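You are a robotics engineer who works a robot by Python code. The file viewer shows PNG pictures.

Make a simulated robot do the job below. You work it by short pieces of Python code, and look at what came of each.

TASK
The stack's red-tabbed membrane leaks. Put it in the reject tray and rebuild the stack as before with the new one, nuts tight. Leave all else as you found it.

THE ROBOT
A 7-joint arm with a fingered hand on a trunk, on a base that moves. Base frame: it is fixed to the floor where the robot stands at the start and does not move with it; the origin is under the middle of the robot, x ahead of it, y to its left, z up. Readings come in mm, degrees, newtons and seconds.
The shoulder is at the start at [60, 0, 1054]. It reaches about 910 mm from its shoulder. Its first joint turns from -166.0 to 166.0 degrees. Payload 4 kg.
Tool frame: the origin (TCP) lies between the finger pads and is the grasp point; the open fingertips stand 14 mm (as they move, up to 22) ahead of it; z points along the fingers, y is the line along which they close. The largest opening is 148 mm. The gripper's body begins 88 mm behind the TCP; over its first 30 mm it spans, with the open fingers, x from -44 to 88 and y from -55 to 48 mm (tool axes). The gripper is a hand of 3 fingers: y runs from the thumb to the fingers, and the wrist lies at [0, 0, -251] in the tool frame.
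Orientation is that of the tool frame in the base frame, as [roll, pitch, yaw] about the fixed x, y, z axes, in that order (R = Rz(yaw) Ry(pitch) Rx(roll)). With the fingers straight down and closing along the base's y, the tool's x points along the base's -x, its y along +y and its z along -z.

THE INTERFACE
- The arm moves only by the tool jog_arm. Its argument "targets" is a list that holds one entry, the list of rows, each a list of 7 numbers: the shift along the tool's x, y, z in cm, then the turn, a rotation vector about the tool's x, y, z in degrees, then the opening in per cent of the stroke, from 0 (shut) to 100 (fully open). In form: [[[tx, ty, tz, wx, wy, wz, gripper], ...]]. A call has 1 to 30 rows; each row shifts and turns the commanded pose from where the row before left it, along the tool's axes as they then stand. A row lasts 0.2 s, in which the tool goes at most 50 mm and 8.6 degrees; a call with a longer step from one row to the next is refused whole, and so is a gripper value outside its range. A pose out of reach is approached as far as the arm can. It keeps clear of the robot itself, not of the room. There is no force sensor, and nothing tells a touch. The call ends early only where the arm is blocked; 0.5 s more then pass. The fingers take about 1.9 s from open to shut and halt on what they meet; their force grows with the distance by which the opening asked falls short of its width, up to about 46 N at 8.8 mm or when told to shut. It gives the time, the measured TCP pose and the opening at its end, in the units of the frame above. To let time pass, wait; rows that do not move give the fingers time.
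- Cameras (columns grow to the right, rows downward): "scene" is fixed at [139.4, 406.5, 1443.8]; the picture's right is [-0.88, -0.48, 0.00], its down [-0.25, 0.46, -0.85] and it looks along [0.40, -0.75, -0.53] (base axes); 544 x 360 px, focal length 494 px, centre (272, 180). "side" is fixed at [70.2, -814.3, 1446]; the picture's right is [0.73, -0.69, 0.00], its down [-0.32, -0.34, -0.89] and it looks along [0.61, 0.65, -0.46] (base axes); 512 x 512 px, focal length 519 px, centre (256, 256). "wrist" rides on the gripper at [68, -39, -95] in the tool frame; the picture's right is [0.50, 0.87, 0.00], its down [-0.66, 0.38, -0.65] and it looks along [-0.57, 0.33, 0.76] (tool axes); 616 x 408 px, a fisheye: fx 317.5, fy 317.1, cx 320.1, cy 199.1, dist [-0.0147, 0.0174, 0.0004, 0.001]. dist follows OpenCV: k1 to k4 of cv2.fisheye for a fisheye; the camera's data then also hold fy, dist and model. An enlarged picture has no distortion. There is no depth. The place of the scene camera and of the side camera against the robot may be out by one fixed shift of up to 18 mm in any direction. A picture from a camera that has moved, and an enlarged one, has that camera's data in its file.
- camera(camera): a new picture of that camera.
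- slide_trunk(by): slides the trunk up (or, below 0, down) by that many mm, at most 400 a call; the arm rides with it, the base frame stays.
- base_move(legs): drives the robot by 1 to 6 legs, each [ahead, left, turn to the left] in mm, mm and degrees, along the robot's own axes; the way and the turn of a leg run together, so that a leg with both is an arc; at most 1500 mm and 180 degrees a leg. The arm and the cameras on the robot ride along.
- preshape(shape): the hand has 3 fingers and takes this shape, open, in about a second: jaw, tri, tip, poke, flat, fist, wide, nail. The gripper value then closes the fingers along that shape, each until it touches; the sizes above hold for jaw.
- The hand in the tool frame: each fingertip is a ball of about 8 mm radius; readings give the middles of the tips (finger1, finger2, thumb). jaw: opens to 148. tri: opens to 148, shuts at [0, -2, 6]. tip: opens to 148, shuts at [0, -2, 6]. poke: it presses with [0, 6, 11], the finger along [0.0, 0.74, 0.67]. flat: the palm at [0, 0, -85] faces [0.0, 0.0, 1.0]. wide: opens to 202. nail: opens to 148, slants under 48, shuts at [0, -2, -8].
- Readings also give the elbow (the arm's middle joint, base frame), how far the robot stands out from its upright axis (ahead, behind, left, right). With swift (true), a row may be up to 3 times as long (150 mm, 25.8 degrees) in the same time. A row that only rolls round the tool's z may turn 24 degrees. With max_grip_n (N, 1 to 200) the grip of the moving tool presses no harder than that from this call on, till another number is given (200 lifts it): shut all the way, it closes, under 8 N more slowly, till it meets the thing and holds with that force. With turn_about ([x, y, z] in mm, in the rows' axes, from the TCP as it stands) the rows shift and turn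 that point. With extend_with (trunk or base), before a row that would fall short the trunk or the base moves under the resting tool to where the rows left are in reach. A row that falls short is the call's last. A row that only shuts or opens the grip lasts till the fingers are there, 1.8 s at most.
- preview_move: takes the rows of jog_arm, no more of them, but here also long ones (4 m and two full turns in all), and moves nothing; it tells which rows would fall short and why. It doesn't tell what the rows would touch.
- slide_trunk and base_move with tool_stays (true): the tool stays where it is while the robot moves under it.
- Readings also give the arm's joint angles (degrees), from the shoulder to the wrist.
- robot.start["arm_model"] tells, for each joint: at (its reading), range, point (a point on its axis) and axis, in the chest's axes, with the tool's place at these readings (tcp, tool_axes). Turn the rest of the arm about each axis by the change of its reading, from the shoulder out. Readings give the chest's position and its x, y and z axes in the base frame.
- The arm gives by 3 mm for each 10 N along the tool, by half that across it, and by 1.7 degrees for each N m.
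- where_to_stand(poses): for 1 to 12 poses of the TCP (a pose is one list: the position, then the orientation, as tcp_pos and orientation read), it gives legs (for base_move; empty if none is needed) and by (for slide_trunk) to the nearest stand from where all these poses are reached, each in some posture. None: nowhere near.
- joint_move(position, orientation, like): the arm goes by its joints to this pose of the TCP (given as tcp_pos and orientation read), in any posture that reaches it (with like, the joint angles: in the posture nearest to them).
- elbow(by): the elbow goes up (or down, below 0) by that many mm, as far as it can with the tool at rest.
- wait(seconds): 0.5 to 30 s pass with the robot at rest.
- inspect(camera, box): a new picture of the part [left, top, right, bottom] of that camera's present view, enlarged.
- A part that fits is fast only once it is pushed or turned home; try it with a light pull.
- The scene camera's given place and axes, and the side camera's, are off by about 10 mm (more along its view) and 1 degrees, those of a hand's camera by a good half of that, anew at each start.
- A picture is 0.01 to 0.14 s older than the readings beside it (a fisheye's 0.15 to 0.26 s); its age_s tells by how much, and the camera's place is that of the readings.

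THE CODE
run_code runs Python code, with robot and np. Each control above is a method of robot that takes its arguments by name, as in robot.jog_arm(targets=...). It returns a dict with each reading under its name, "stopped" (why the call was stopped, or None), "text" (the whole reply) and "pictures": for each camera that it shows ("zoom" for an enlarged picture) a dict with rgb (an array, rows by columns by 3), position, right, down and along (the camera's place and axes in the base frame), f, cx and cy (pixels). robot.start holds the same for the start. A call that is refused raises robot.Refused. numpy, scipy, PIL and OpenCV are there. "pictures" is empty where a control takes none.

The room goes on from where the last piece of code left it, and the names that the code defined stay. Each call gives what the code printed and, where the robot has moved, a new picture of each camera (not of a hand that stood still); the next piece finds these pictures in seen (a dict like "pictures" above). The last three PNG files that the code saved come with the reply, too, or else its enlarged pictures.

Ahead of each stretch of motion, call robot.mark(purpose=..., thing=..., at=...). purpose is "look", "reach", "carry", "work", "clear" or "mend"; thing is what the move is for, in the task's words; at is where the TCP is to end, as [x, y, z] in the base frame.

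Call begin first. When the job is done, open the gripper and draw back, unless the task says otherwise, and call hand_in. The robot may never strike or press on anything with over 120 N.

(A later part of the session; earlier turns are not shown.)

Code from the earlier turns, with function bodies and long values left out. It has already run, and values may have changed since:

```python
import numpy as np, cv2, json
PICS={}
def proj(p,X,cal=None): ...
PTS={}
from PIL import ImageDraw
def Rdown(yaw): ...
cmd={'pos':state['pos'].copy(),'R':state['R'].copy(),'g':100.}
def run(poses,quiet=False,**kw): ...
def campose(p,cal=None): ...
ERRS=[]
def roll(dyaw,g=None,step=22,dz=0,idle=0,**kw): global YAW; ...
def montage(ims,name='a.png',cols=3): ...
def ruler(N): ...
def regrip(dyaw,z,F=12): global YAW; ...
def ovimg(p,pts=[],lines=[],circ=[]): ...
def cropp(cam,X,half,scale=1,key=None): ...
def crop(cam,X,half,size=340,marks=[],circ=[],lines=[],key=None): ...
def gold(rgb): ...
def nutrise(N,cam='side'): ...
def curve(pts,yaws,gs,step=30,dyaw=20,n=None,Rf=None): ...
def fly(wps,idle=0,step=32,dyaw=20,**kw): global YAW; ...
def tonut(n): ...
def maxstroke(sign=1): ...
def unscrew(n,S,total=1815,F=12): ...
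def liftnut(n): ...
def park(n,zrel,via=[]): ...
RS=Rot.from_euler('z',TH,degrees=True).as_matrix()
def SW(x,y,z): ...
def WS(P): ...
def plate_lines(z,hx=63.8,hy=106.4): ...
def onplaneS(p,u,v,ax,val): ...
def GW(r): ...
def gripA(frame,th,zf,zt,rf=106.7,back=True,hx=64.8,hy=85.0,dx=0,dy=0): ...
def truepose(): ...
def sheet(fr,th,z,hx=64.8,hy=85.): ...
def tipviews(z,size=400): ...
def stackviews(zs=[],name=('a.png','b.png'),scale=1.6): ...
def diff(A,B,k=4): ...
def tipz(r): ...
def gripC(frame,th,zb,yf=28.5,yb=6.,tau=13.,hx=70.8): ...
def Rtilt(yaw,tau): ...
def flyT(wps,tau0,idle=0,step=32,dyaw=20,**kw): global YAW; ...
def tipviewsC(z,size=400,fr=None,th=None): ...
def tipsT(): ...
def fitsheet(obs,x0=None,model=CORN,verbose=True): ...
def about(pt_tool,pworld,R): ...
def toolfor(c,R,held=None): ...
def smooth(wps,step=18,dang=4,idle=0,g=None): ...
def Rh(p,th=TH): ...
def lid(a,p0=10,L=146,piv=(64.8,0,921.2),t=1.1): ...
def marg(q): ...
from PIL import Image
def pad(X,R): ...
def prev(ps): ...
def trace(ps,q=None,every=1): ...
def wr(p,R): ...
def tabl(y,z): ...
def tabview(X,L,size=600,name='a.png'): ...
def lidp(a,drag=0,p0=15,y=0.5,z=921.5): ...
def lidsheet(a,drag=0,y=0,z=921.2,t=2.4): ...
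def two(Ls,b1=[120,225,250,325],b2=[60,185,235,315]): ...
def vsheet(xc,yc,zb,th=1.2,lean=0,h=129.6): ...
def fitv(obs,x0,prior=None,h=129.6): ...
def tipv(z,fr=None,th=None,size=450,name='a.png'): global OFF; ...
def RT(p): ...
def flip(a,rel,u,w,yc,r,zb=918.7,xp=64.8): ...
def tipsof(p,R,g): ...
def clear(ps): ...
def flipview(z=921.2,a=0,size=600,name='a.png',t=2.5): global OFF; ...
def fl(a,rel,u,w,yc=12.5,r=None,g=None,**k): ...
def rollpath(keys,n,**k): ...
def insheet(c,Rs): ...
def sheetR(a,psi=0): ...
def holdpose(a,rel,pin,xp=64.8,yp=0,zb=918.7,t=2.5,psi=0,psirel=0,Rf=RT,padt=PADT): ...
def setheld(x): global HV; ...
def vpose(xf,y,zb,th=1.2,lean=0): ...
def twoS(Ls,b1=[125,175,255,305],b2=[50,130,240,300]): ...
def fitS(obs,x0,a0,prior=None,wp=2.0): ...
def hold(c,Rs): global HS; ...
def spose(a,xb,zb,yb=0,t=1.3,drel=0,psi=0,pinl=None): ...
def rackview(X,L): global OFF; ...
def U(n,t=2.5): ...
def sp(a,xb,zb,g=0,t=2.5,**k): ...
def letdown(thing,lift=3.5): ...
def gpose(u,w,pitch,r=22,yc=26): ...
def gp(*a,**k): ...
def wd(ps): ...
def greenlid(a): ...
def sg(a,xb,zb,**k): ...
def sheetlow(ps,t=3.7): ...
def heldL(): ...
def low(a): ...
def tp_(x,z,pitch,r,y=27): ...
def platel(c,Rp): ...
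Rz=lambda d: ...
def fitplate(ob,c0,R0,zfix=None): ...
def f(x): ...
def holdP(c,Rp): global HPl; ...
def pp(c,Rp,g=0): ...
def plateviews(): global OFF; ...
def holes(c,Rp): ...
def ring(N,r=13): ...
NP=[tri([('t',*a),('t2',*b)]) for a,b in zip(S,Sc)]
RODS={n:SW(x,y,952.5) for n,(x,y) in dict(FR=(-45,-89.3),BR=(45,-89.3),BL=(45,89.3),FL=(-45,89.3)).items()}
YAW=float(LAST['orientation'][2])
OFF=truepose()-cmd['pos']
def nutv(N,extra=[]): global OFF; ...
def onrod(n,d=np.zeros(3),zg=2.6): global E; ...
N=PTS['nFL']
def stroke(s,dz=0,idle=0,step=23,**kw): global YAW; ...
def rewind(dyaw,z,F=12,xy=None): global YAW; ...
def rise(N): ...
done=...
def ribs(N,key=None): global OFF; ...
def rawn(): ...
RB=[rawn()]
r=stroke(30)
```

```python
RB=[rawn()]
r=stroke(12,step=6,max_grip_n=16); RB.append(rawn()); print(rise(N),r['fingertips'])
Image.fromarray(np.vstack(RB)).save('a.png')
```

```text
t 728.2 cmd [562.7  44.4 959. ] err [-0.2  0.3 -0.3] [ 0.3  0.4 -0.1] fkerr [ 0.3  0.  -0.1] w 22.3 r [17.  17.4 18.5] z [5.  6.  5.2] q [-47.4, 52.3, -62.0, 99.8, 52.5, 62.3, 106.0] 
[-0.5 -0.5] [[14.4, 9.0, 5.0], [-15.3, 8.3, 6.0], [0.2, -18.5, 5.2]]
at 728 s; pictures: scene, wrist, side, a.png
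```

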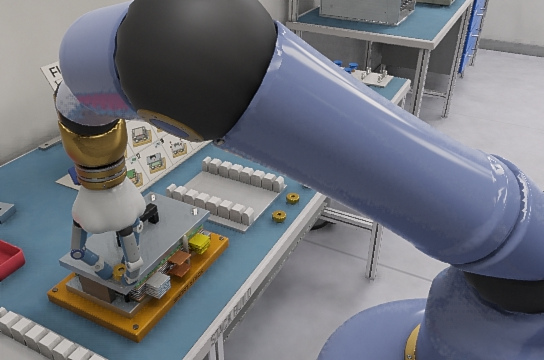

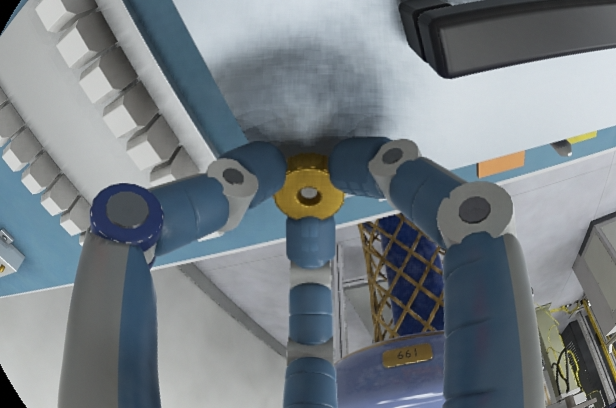

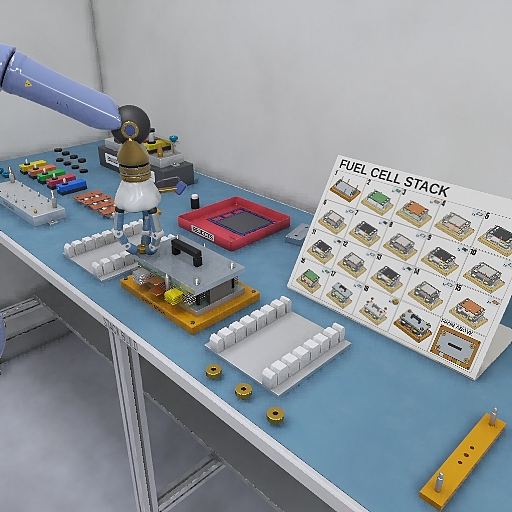

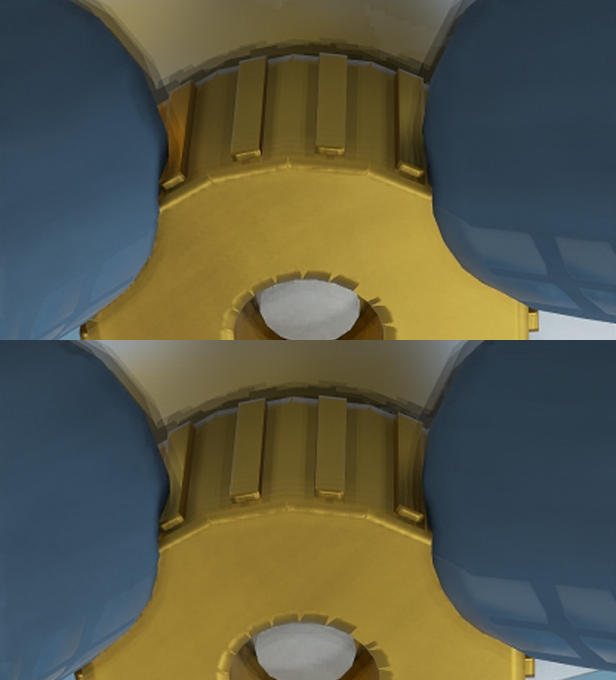

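```python
RB=[rawn()]
r=stroke(30,step=10); RB.append(rawn()); print(rise(N),r['fingertips'],r['text'].split('joints allow')[-1][:50])
Image.fromarray(np.vstack(RB)).save('a.png')
```

```text
t 729.1 cmd [562.7  44.4 959. ] err [-0.4 -0.2 -0.3] [ 0.1  0.2 -0.1] fkerr [-0.2  0.3 -0.3] w 22.4 r [17.  17.4 18.5] z [5.  6.  5.2] q [-49.8, 56.1, -67.3, 99.8, 56.9, 66.0, 133.5] 
[-0.6 -1. ] [[14.4, 9.0, 5.0], [-15.3, 8.3, 6.0], [0.2, -18.5, 5.2]]  a turn about the tool's z of: [40.0, -360.0]
trun
at 729 s; pictures: scene, wrist, side, a.png
```

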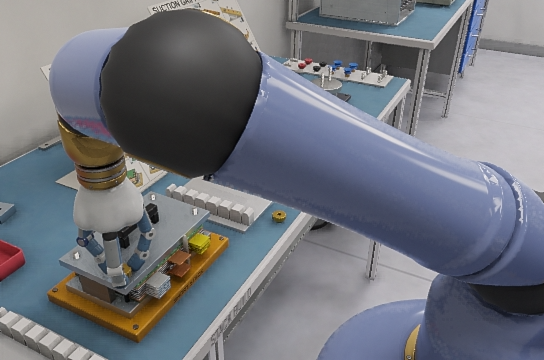

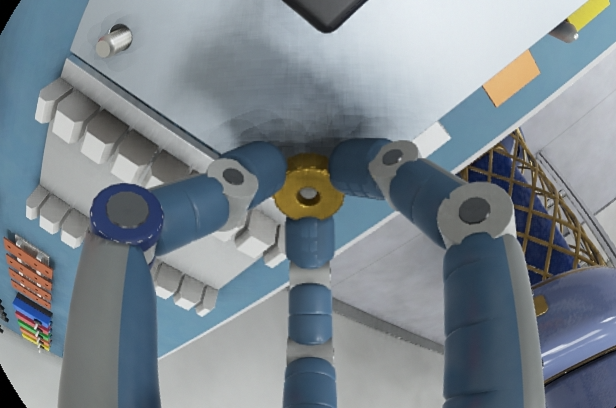

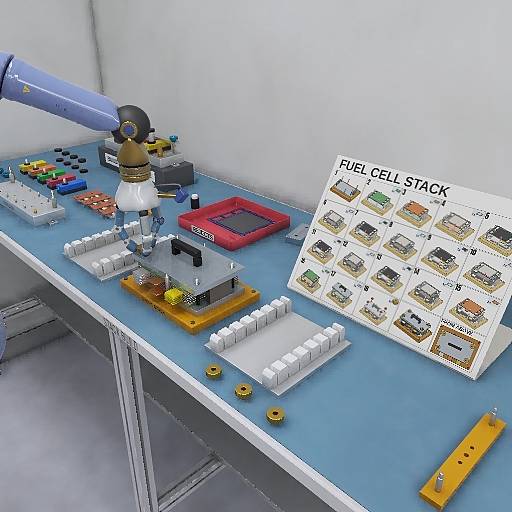

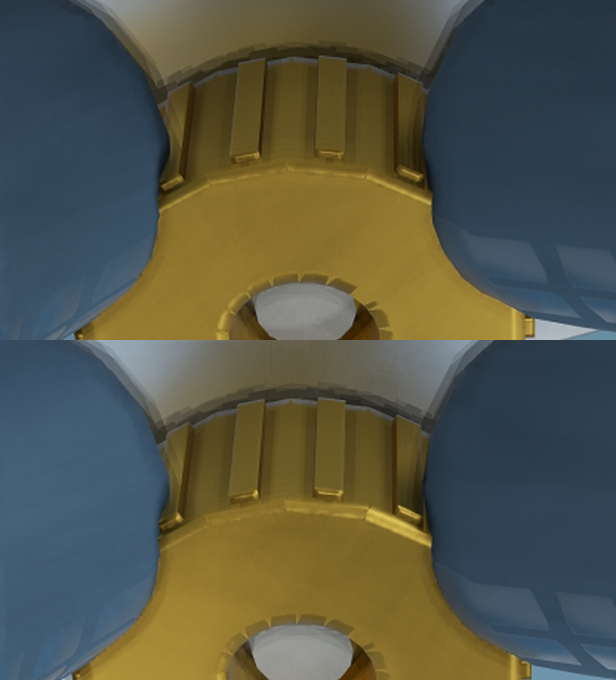

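```python
print([(k,p['cam'],p['rgb'].shape[:2],round(p['f'])) for k,p in PICS.items()])
OFF=truepose()-cmd['pos']
Ls=[ring(N),ring(N,4.2),ring(RODS['FL'],2.9)]+platel(SW(0,0,940.7),RS)[:1]
montage([crop('side',N-[0,0,6],12,650,lines=Ls,key='ns'),crop('scene',N-[0,0,6],14,650,lines=Ls,key='nc'),crop('wrist',N,22,650,lines=Ls,key='nw')],'a.png')
```

```text
[('s0', 'side', (512, 512), 1773), ('c0', 'scene', (360, 544), 1047), ('w0', 'wrist', (616, 616), 931), ('c0h', 'scene', (360, 544), 1370), ('s0h', 'side', (512, 512), 1970), ('w0h', 'wrist', (616, 616), 144), ('s1', 'side', (512, 512), 1662), ('c1', 'scene', (360, 544), 1370), ('s2', 'side', (512, 512), 1662), ('s3', 'side', (512, 512), 1662), ('c2', 'scene', (360, 544), 989), ('w1', 'wrist', (616, 616), 745), ('w2', 'wrist', (616, 616), 895), ('s4', 'side', (512, 512), 3799), ('s5', 'side', (512, 512), 1461), ('c5', 'scene', (360, 544), 1272), ('w3', 'wrist', (616, 616), 414), ('w4', 'wrist', (616, 616), 342), ('s6', 'side', (512, 512), 3324), ('c6', 'scene', (360, 544), 2226), ('w4h', 'wrist', (616, 616), 434), ('w4c', 'wrist', (616, 616), 567), ('w5', 'wrist', (616, 616), 446), ('w5a', 'wrist', (616, 616), 412), ('w5b', 'wrist', (616, 616), 475), ('s7', 'side', (512, 512), 3324), ('c7', 'scene', (360, 544), 2226), ('t', 'side', (512, 512), 2216), ('t2', 'scene', (360, 544), 2094), ('s8', 'side', (512, 512), 2216), ('c9', 'scene', (360, 544), 2774), ('s10', 'side', (512, 512), 2046), ('s11', 'side', (512, 512), 4091), ('s12', 'side', (512, 512), 2216), ('s13', 'side', (512, 512), 1773), ('c13', 'scene', (360, 544), 1047), ('w14', 'wrist', (616, 616), 268), ('s1b', 'side', (512, 512), 1662), ('rr1', 'side', (512, 512), 2659), ('rr2', 'scene', (360, 544), 1993), ('lr1', 'side', (512, 512), 2659), ('w', 'wrist', (616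, 616), 253), ('t3', 'scene', (360, 544), 1484), ('tray', 'side', (512, 512), 2046), ('bd', 'side', (512, 512), 1834), ('wf', 'wrist', (408, 616), 318), ('s', 'side', (512, 512), 2046), ('ns', 'side', (512, 512), 8310), ('nc', 'scene', (360, 544), 5848), ('nw', 'wrist', (616, 616), 1450)]
at 729 s; pictures: a.png
```

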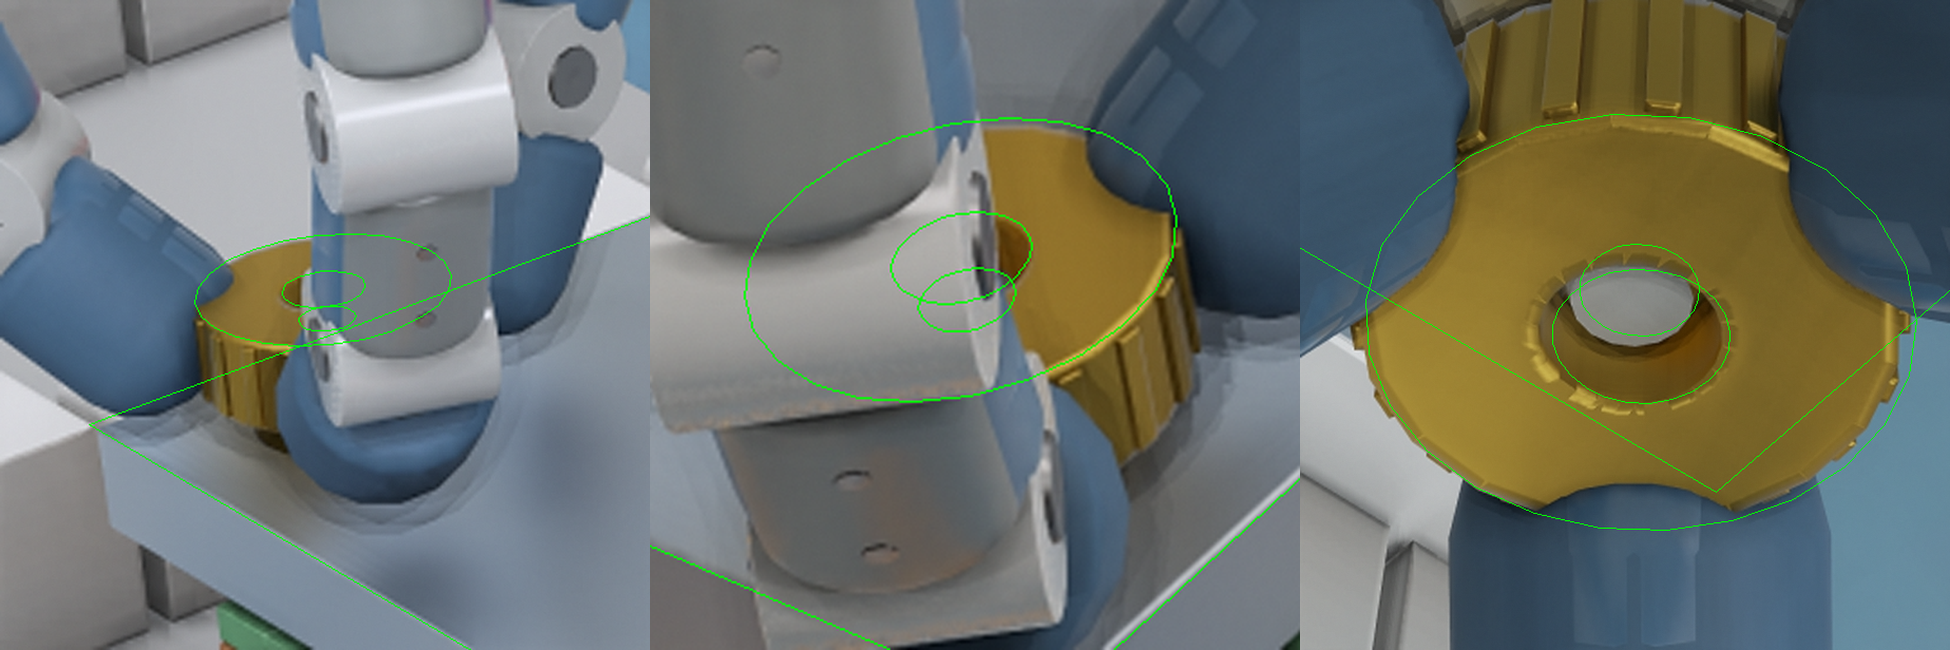

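```python
rewind(190,958.8,F=16); RB=[rawn()]; print(np.round(ERRS[-1],1),rise(N))
for s in (50,):
    r=stroke(s,step=17); RB.append(rawn()); print(rise(N),r['fingertips'])
Image.fromarray(np.vstack(RB)).save('a.png')
```

```text
[-0.3 -0.2  0.7 -0.   0.1 -0. ] [-0.8 -0.6]
t 734.7 cmd [562.7  44.4 958.8] err [0.1 0.7 0. ] [ 0.2  0.2 -0.1] fkerr [-0.2  1.5 -0.4] w 22.5 r [17.1 17.2 18.5] z [5.7 5.2 5.2] q [-35.1, 41.0, -40.8, 99.7, 33.2, 52.3, 9.2] 
[-0.7 -0.7] [[15.9, 6.4, 5.7], [-14.1, 9.9, 5.2], [0.2, -18.5, 5.2]]
at 735 s; pictures: scene, wrist, side, a.png
```

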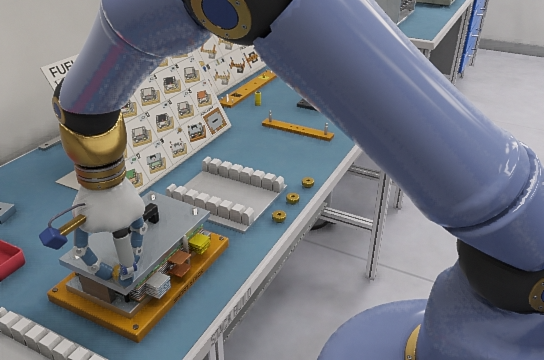

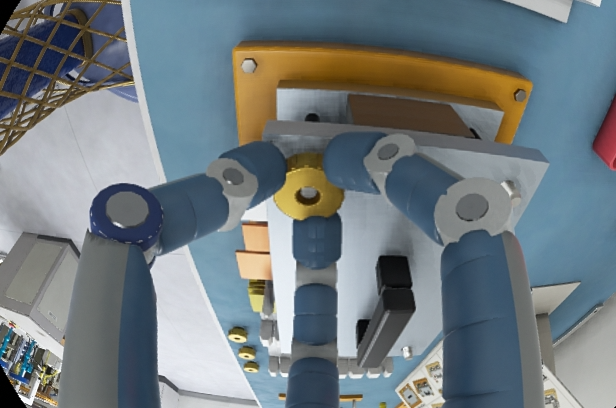

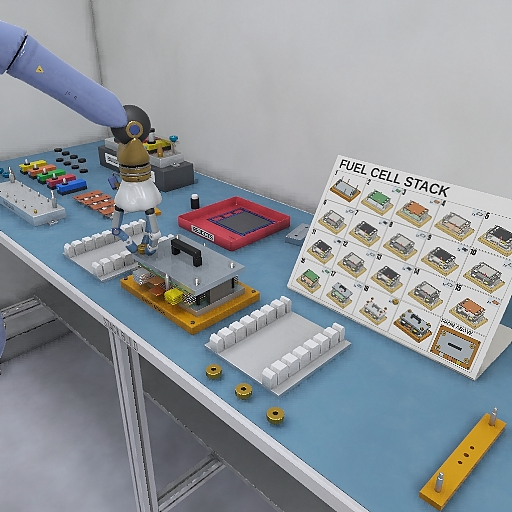

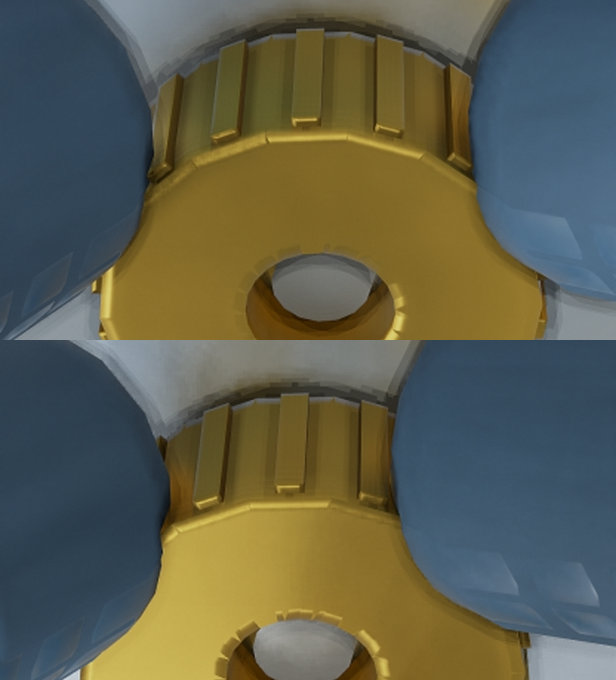

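```python
RB=[rawn()]
r=stroke(10,step=5,idle=1); RB.append(rawn()); print(rise(N),r['fingertips'])
Image.fromarray(np.vstack(RB)).save('a.png')
```

```text
t 735.5 cmd [562.7  44.4 958.8] err [ 1.4  2.  -0.5] [ 0.3  0.3 -0. ] fkerr [ 0.4  2.3 -0.2] w 22.8 r [15.3 17.9 16.4] z [4.3 4.9 4.6] q [-36.4, 41.7, -42.7, 99.7, 34.9, 52.9, 17.8] 
[-0.7  nan] [[13.5, 7.3, 4.3], [-15.5, 8.9, 4.9], [0.4, -16.4, 4.6]]
at 736 s; pictures: scene, wrist, side, a.png
```

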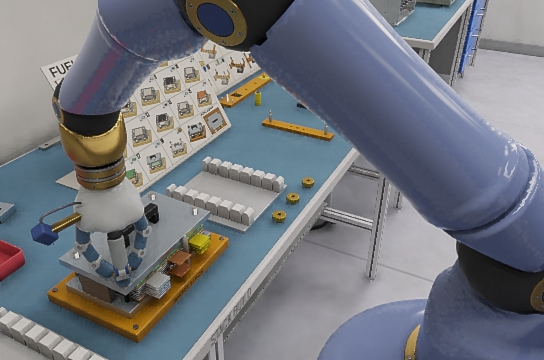

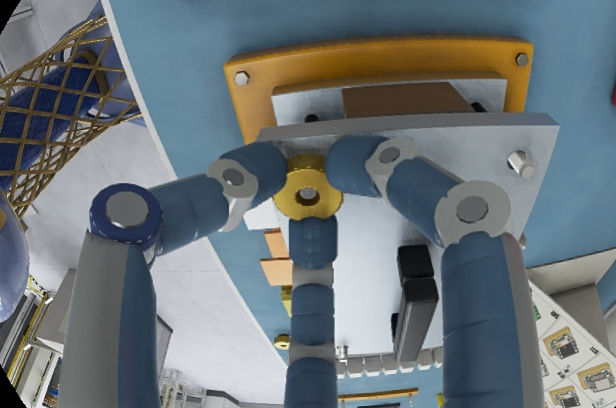

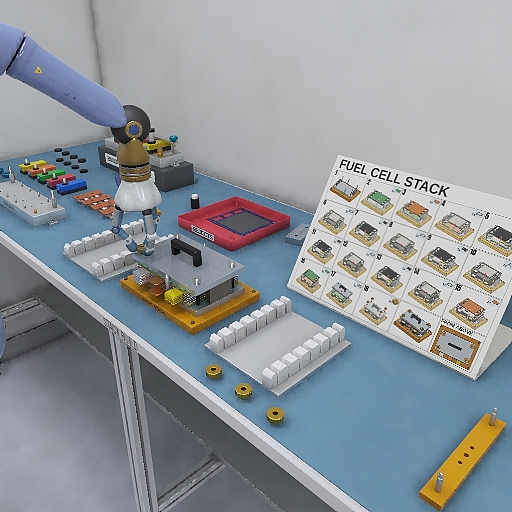

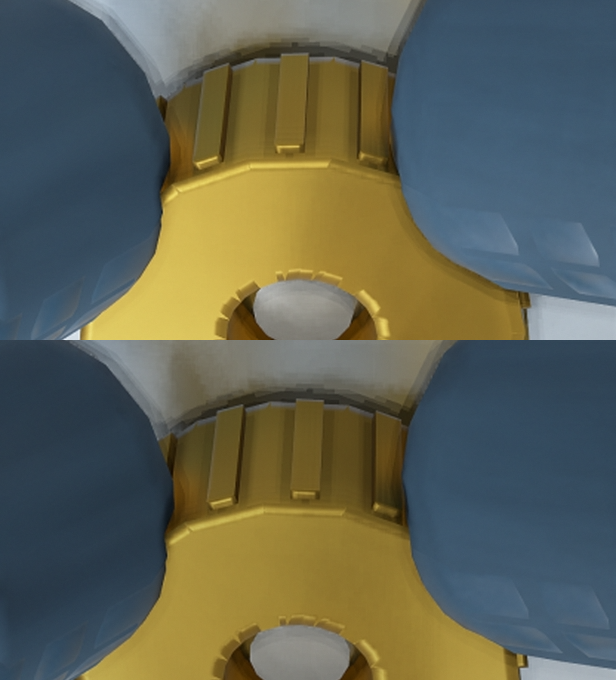

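```python
ims=[]
for k in ['s0','c0','w0','c0h','s0h','w0h','s1','s4','w1','w2','w3','w4']:
    im=Image.fromarray(PICS[k]['rgb']).copy(); im.thumbnail((450,450)); bg=Image.new('RGB',(450,450)); bg.paste(im,(0,0)); ImageDraw.Draw(bg).text((5,5),k,fill=(255,0,0)); ims.append(np.array(bg))
montage(ims,'a.png',cols=4)
```

```text
at 736 s; pictures: a.png
```

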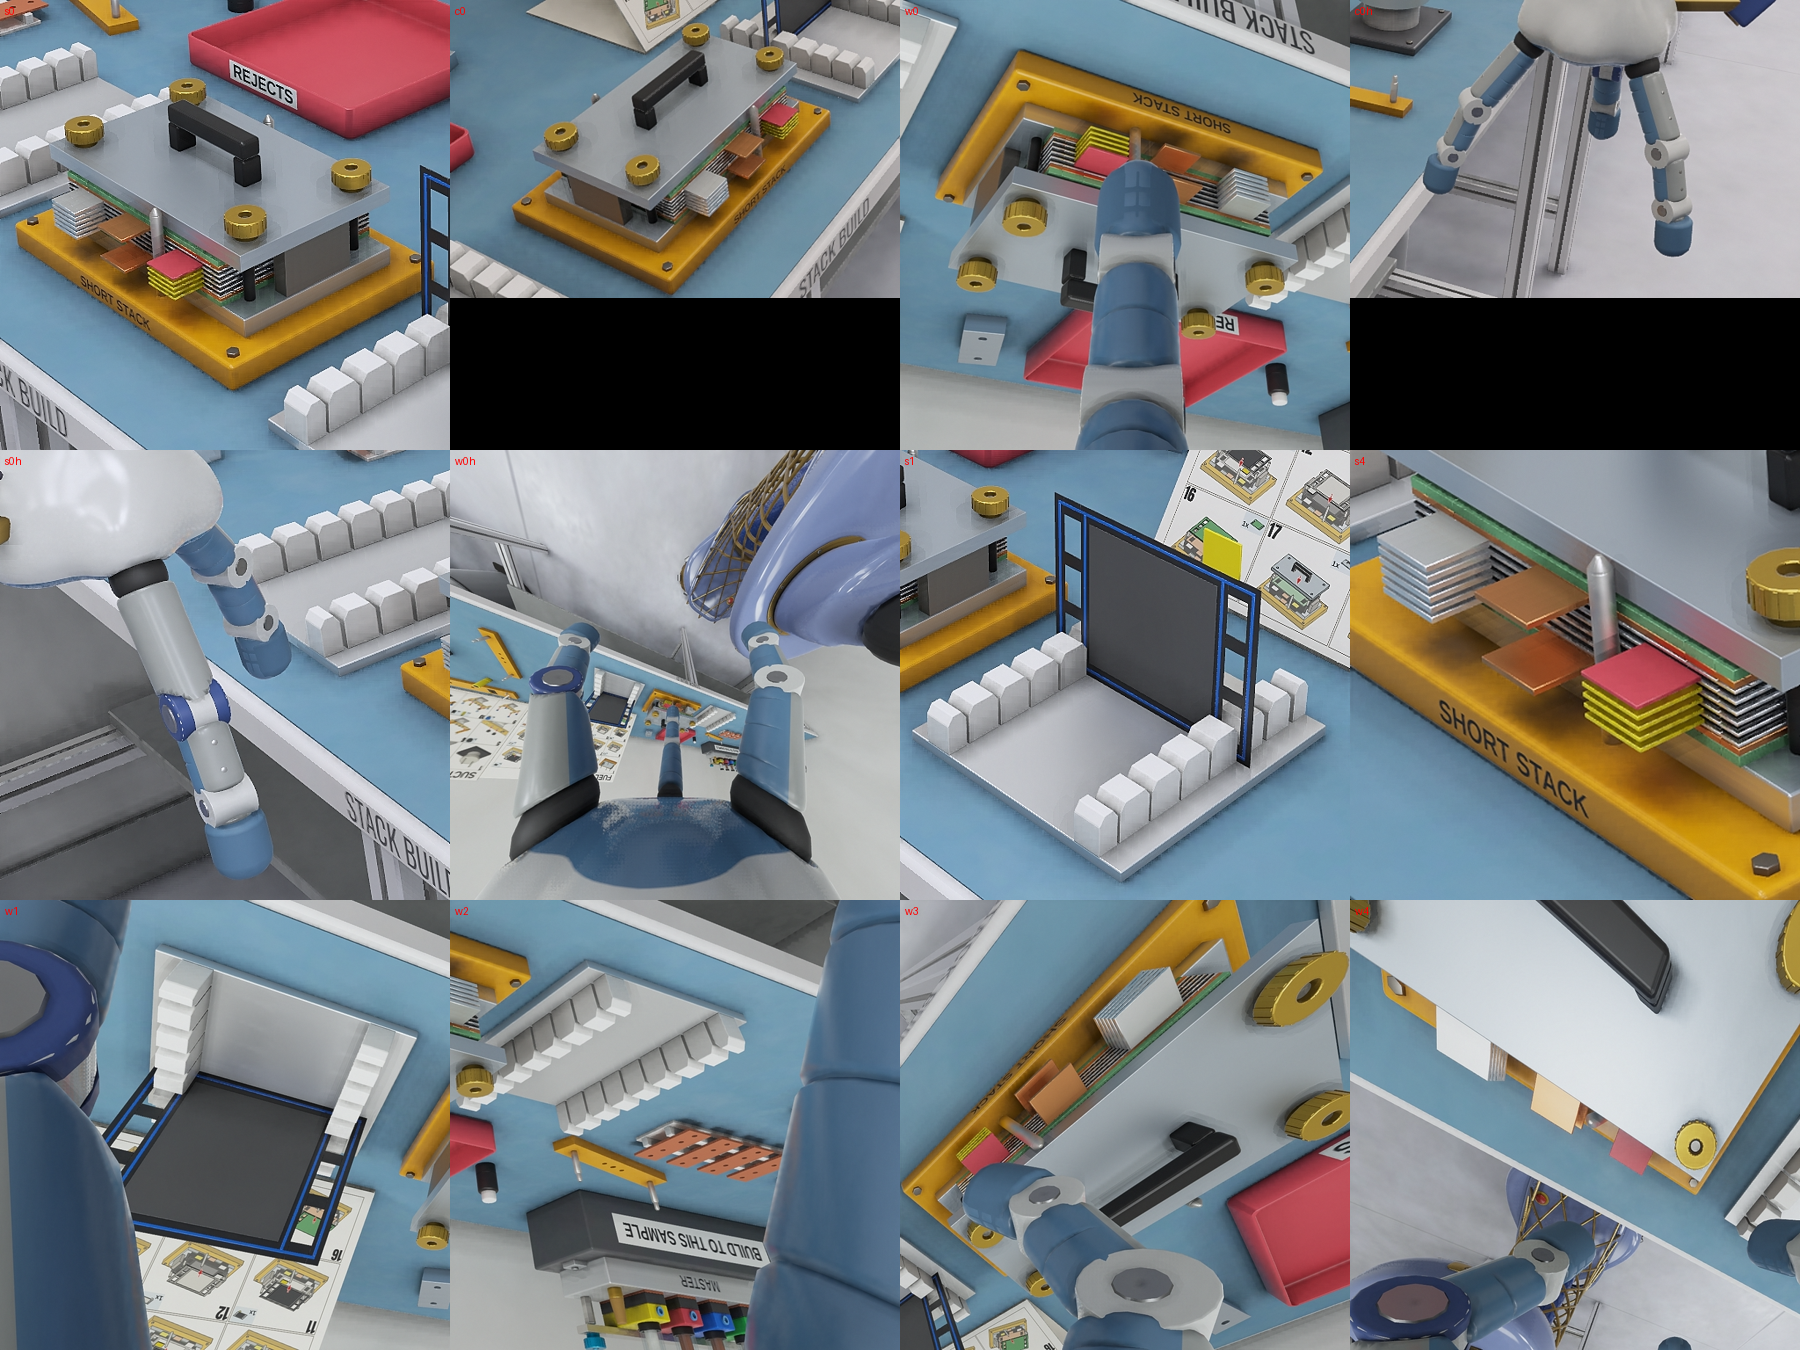

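```python
RB=[rawn()]
r=stroke(70,step=14,idle=1); RB.append(rawn()); print(rise(N),r['fingertips'])
Image.fromarray(np.vstack(RB)).save('a.png')
```

```text
t 737.0 cmd [562.7  44.4 958.8] err [-0.2  0.9 -0.5] [ 0.1 -0.1 -0.1] fkerr [-0.7 -0.6 -0.3] w 22.7 r [16.4 18.1 16.4] z [4.6 5.9 4.6] q [-45.0, 48.8, -57.0, 100.0, 47.7, 58.8, 79.0] 
[-1.2 -1. ] [[14.5, 7.6, 4.6], [-15.8, 8.8, 5.9], [0.4, -16.4, 4.6]]
at 737 s; pictures: scene, wrist, side, a.png
```

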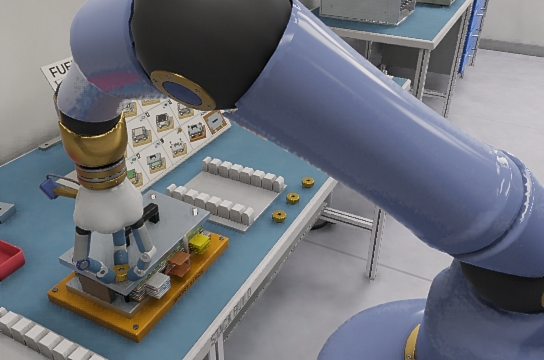

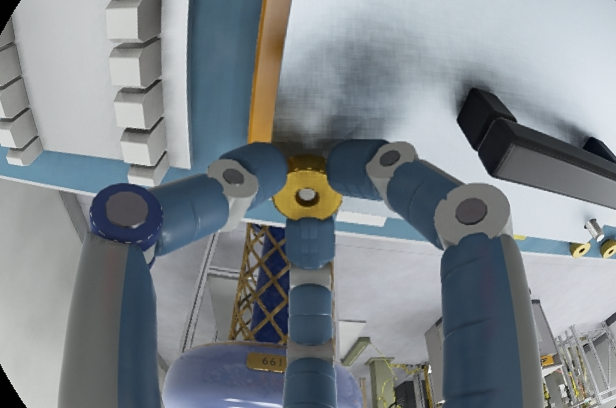

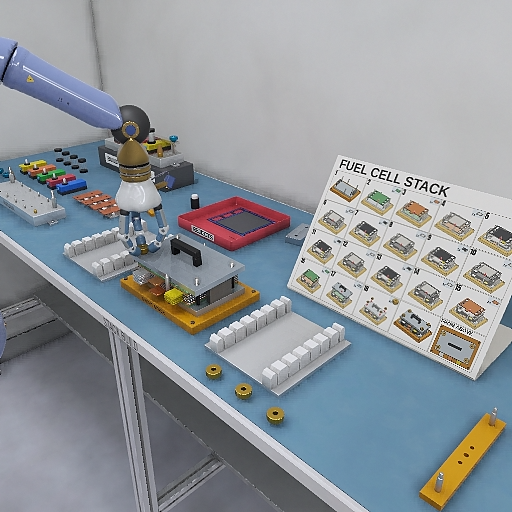

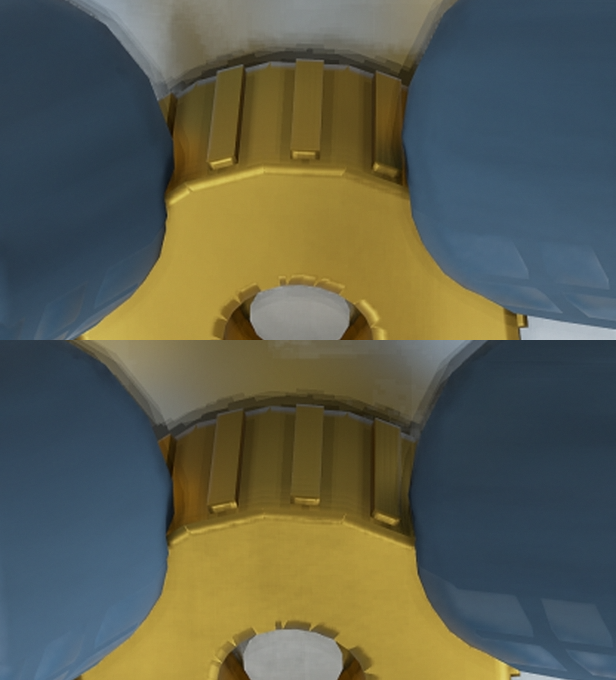

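```python
OFF=truepose()-cmd['pos']
Ls=[ring(N),ring(N,4.2)]+platel(SW(0,0,940.7),RS)[:1]+[ring(N-[0,0,15.2],8)]
ims=[crop('side',N-[0,0,9],12,640,lines=Ls,key='ns'),crop('scene',N-[0,0,9],14,640,lines=Ls,key='nc')]
def cut(k,X,h,size=640,lines=[]):
    p=dict(PICS[k]); p['scale']=1; u,v=proj(p,X)[0]; sc=size/(2*h); p['scale']=sc; im=ovimg(p,lines=lines); return np.array(im.crop((int((u-h)*sc),int((v-h)*sc),int((u-h)*sc)+size,int((v-h)*sc)+size)))
ims+=[cut('s0',N-[0,0,9],12*1773/519,lines=Ls),cut('c0',N-[0,0,9],14*1047/494,lines=Ls)]
montage(ims,'a.png',cols=2)
ims=[crop('side',NP[3]-[0,0,7],12,640,lines=[ring(NP[3])]),crop('scene',NP[1]-[0,0,7],10,640,lines=[ring(NP[1])]),cut('w3',N-[0,0,7],90),cut('w0',PTS['nFR']-[0,0,7],60)]
montage(ims,'b.png',cols=2)
```

```text
at 737 s; pictures: a.png, b.png
```

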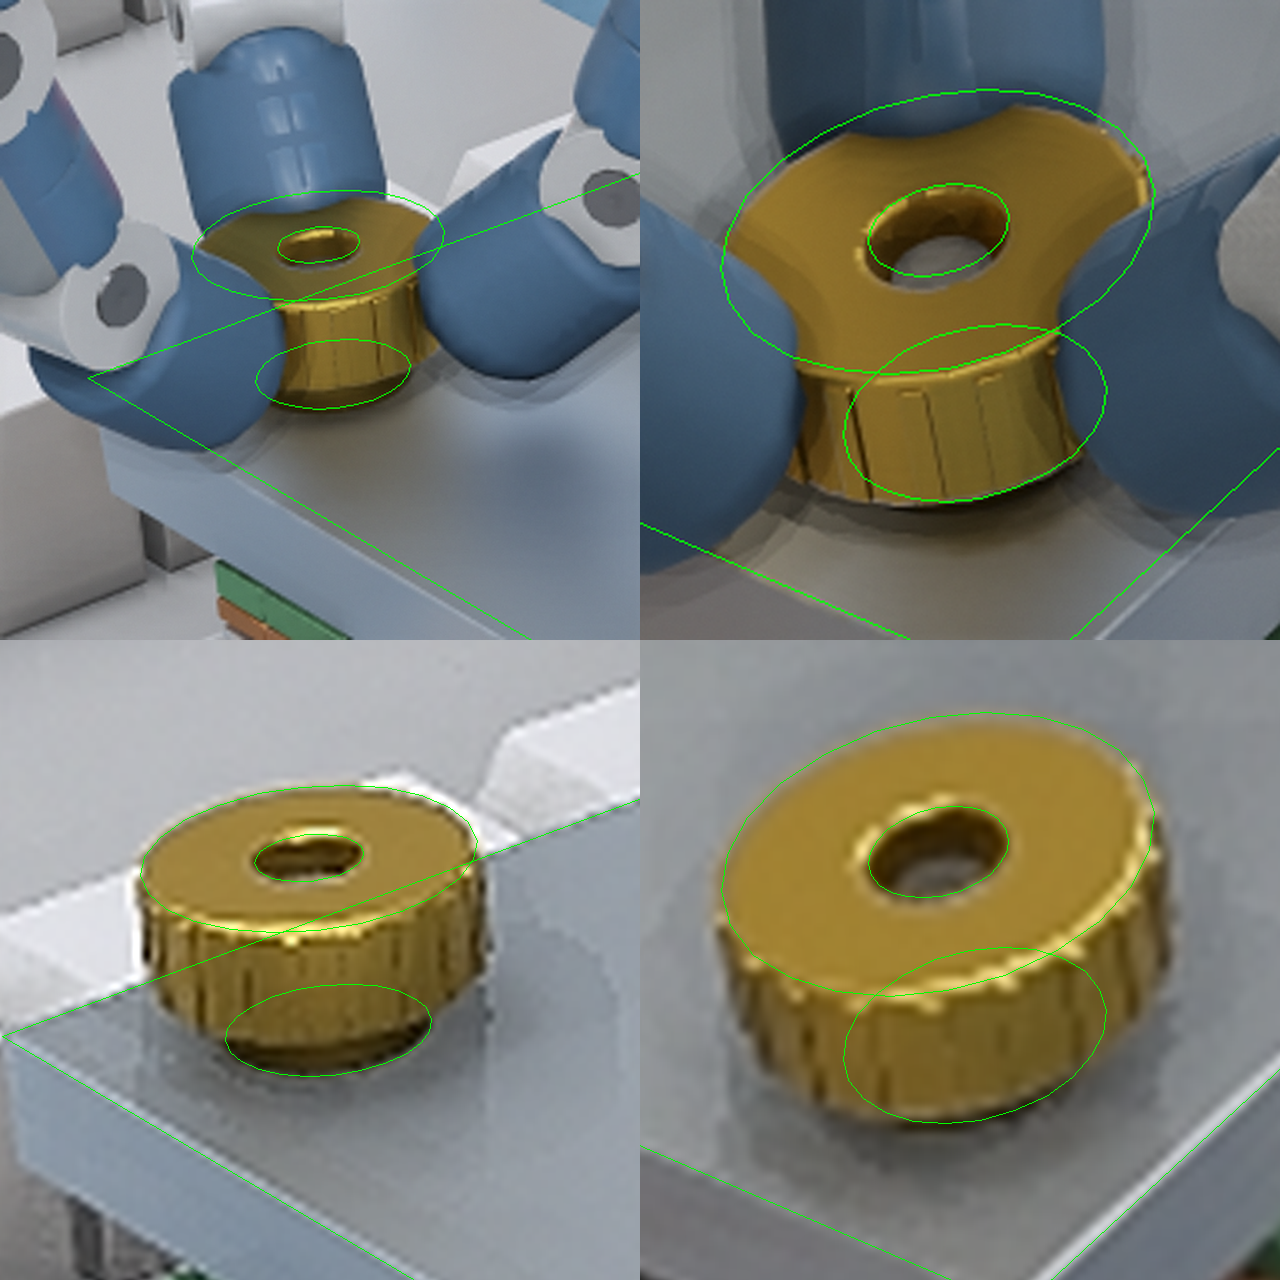

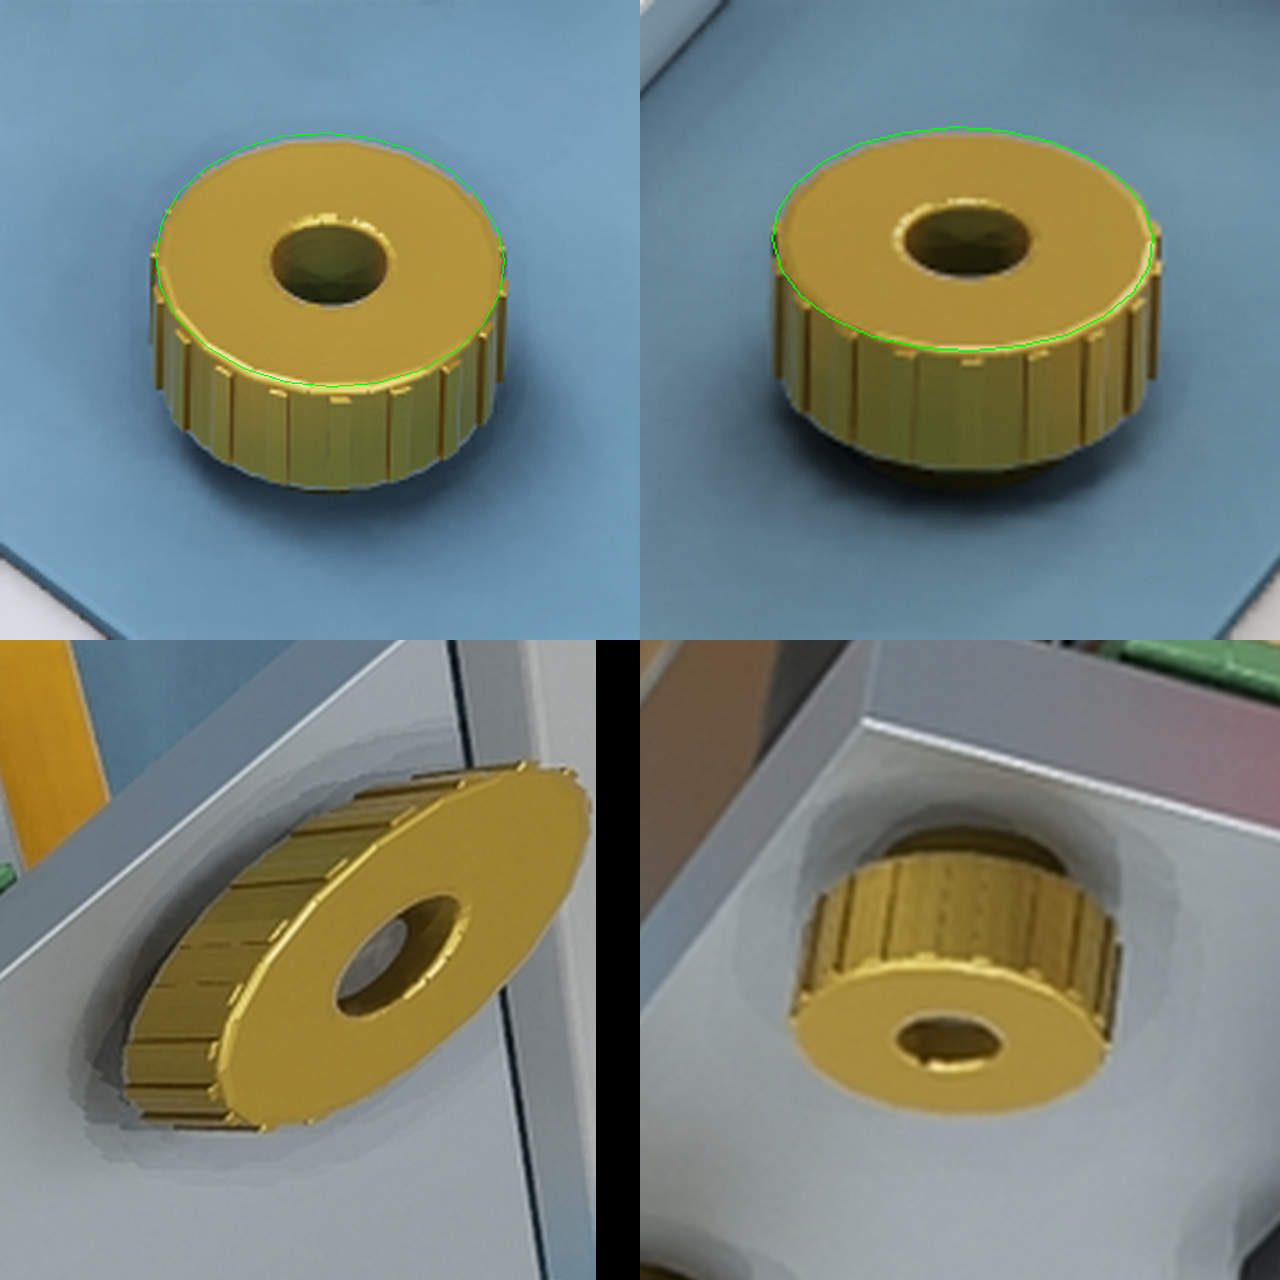

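```python
L=platel(SW(0,0,940.7),RS); twoS(L,[128,220,258,320],[50,180,225,310])
```

```text
at 737 s; pictures: a.png, b.png
```

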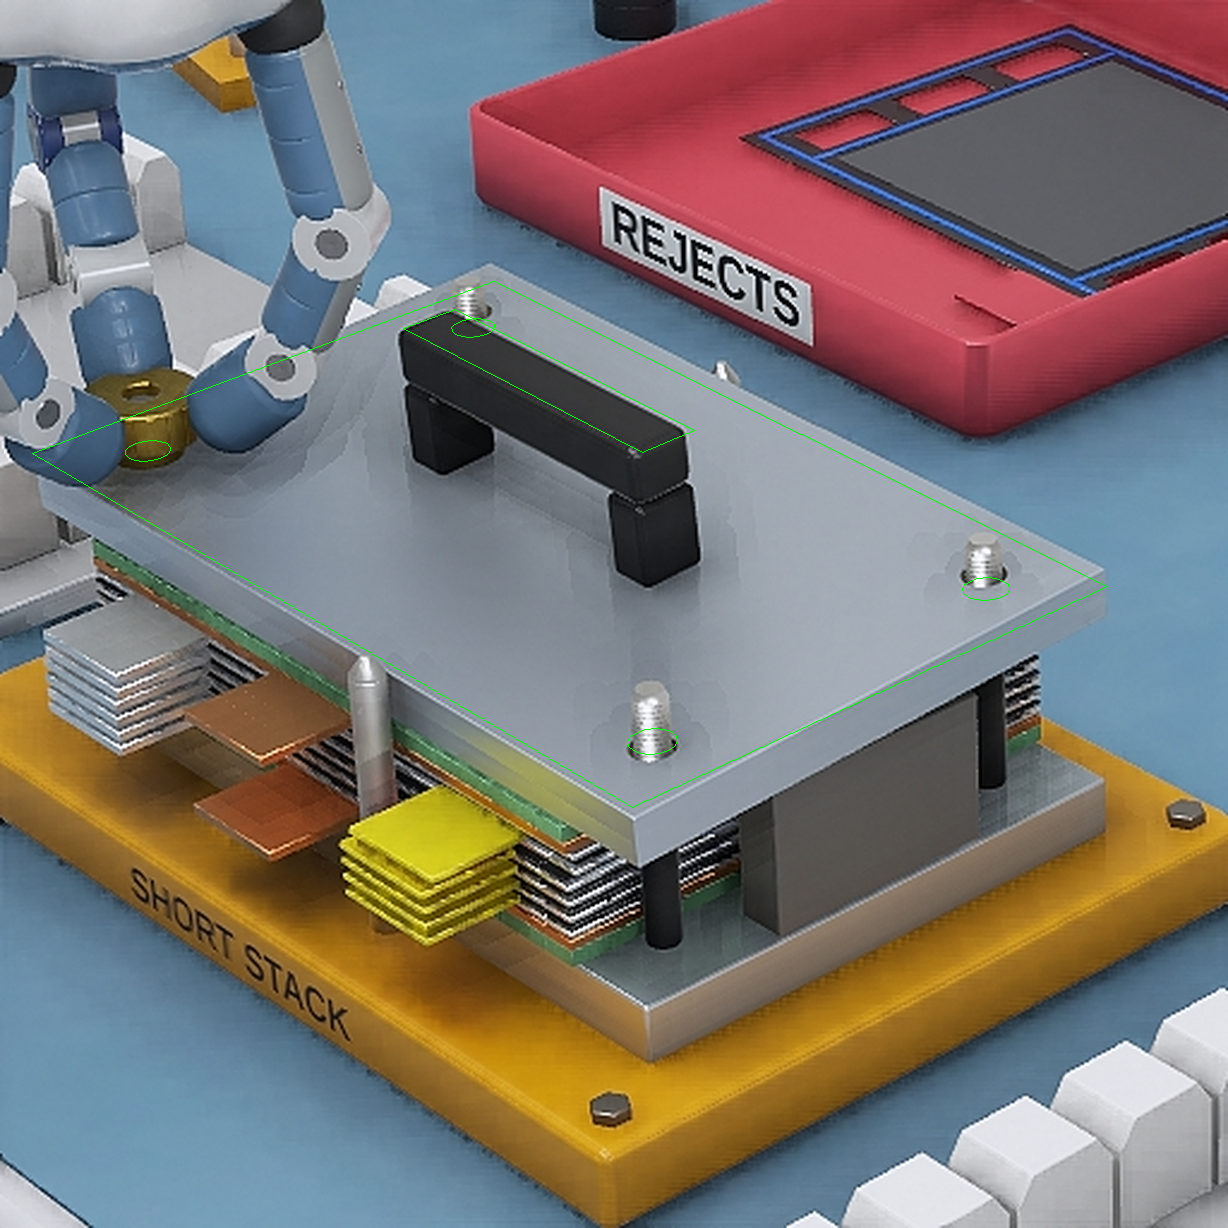

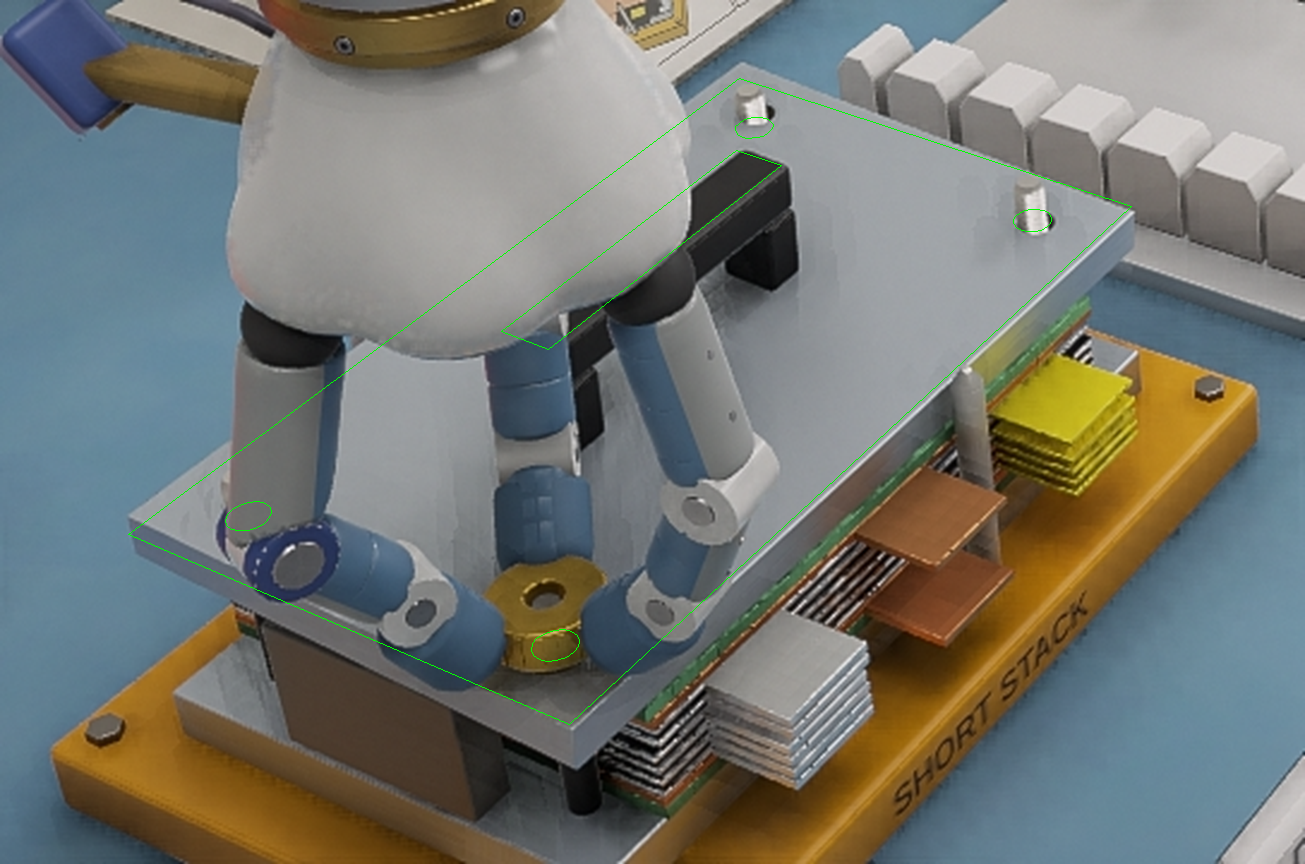

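```python
robot.mark(purpose='mend',thing='nut',at=list(cmd['pos']))
r=roll(200,step=22,idle=1,max_grip_n=12); print(rise(N))
twoS(L,[128,220,258,320],[50,180,225,310])
```

```text
t 739.6 cmd [562.7  44.4 958.8] err [1.8 1.  1.3] [ 0.2 -0.2  0.1] fkerr [ 1.8 -0.3  0.6] w 22.2 r [19.7 15.7 16.4] z [6.2 4.5 4.6] q [-14.9, 34.6, -12.6, 99.7, 10.3, 46.5, -93.7] 
[-0.4 -0.5]
at 740 s; pictures: scene, wrist, side, a.png, b.png
```

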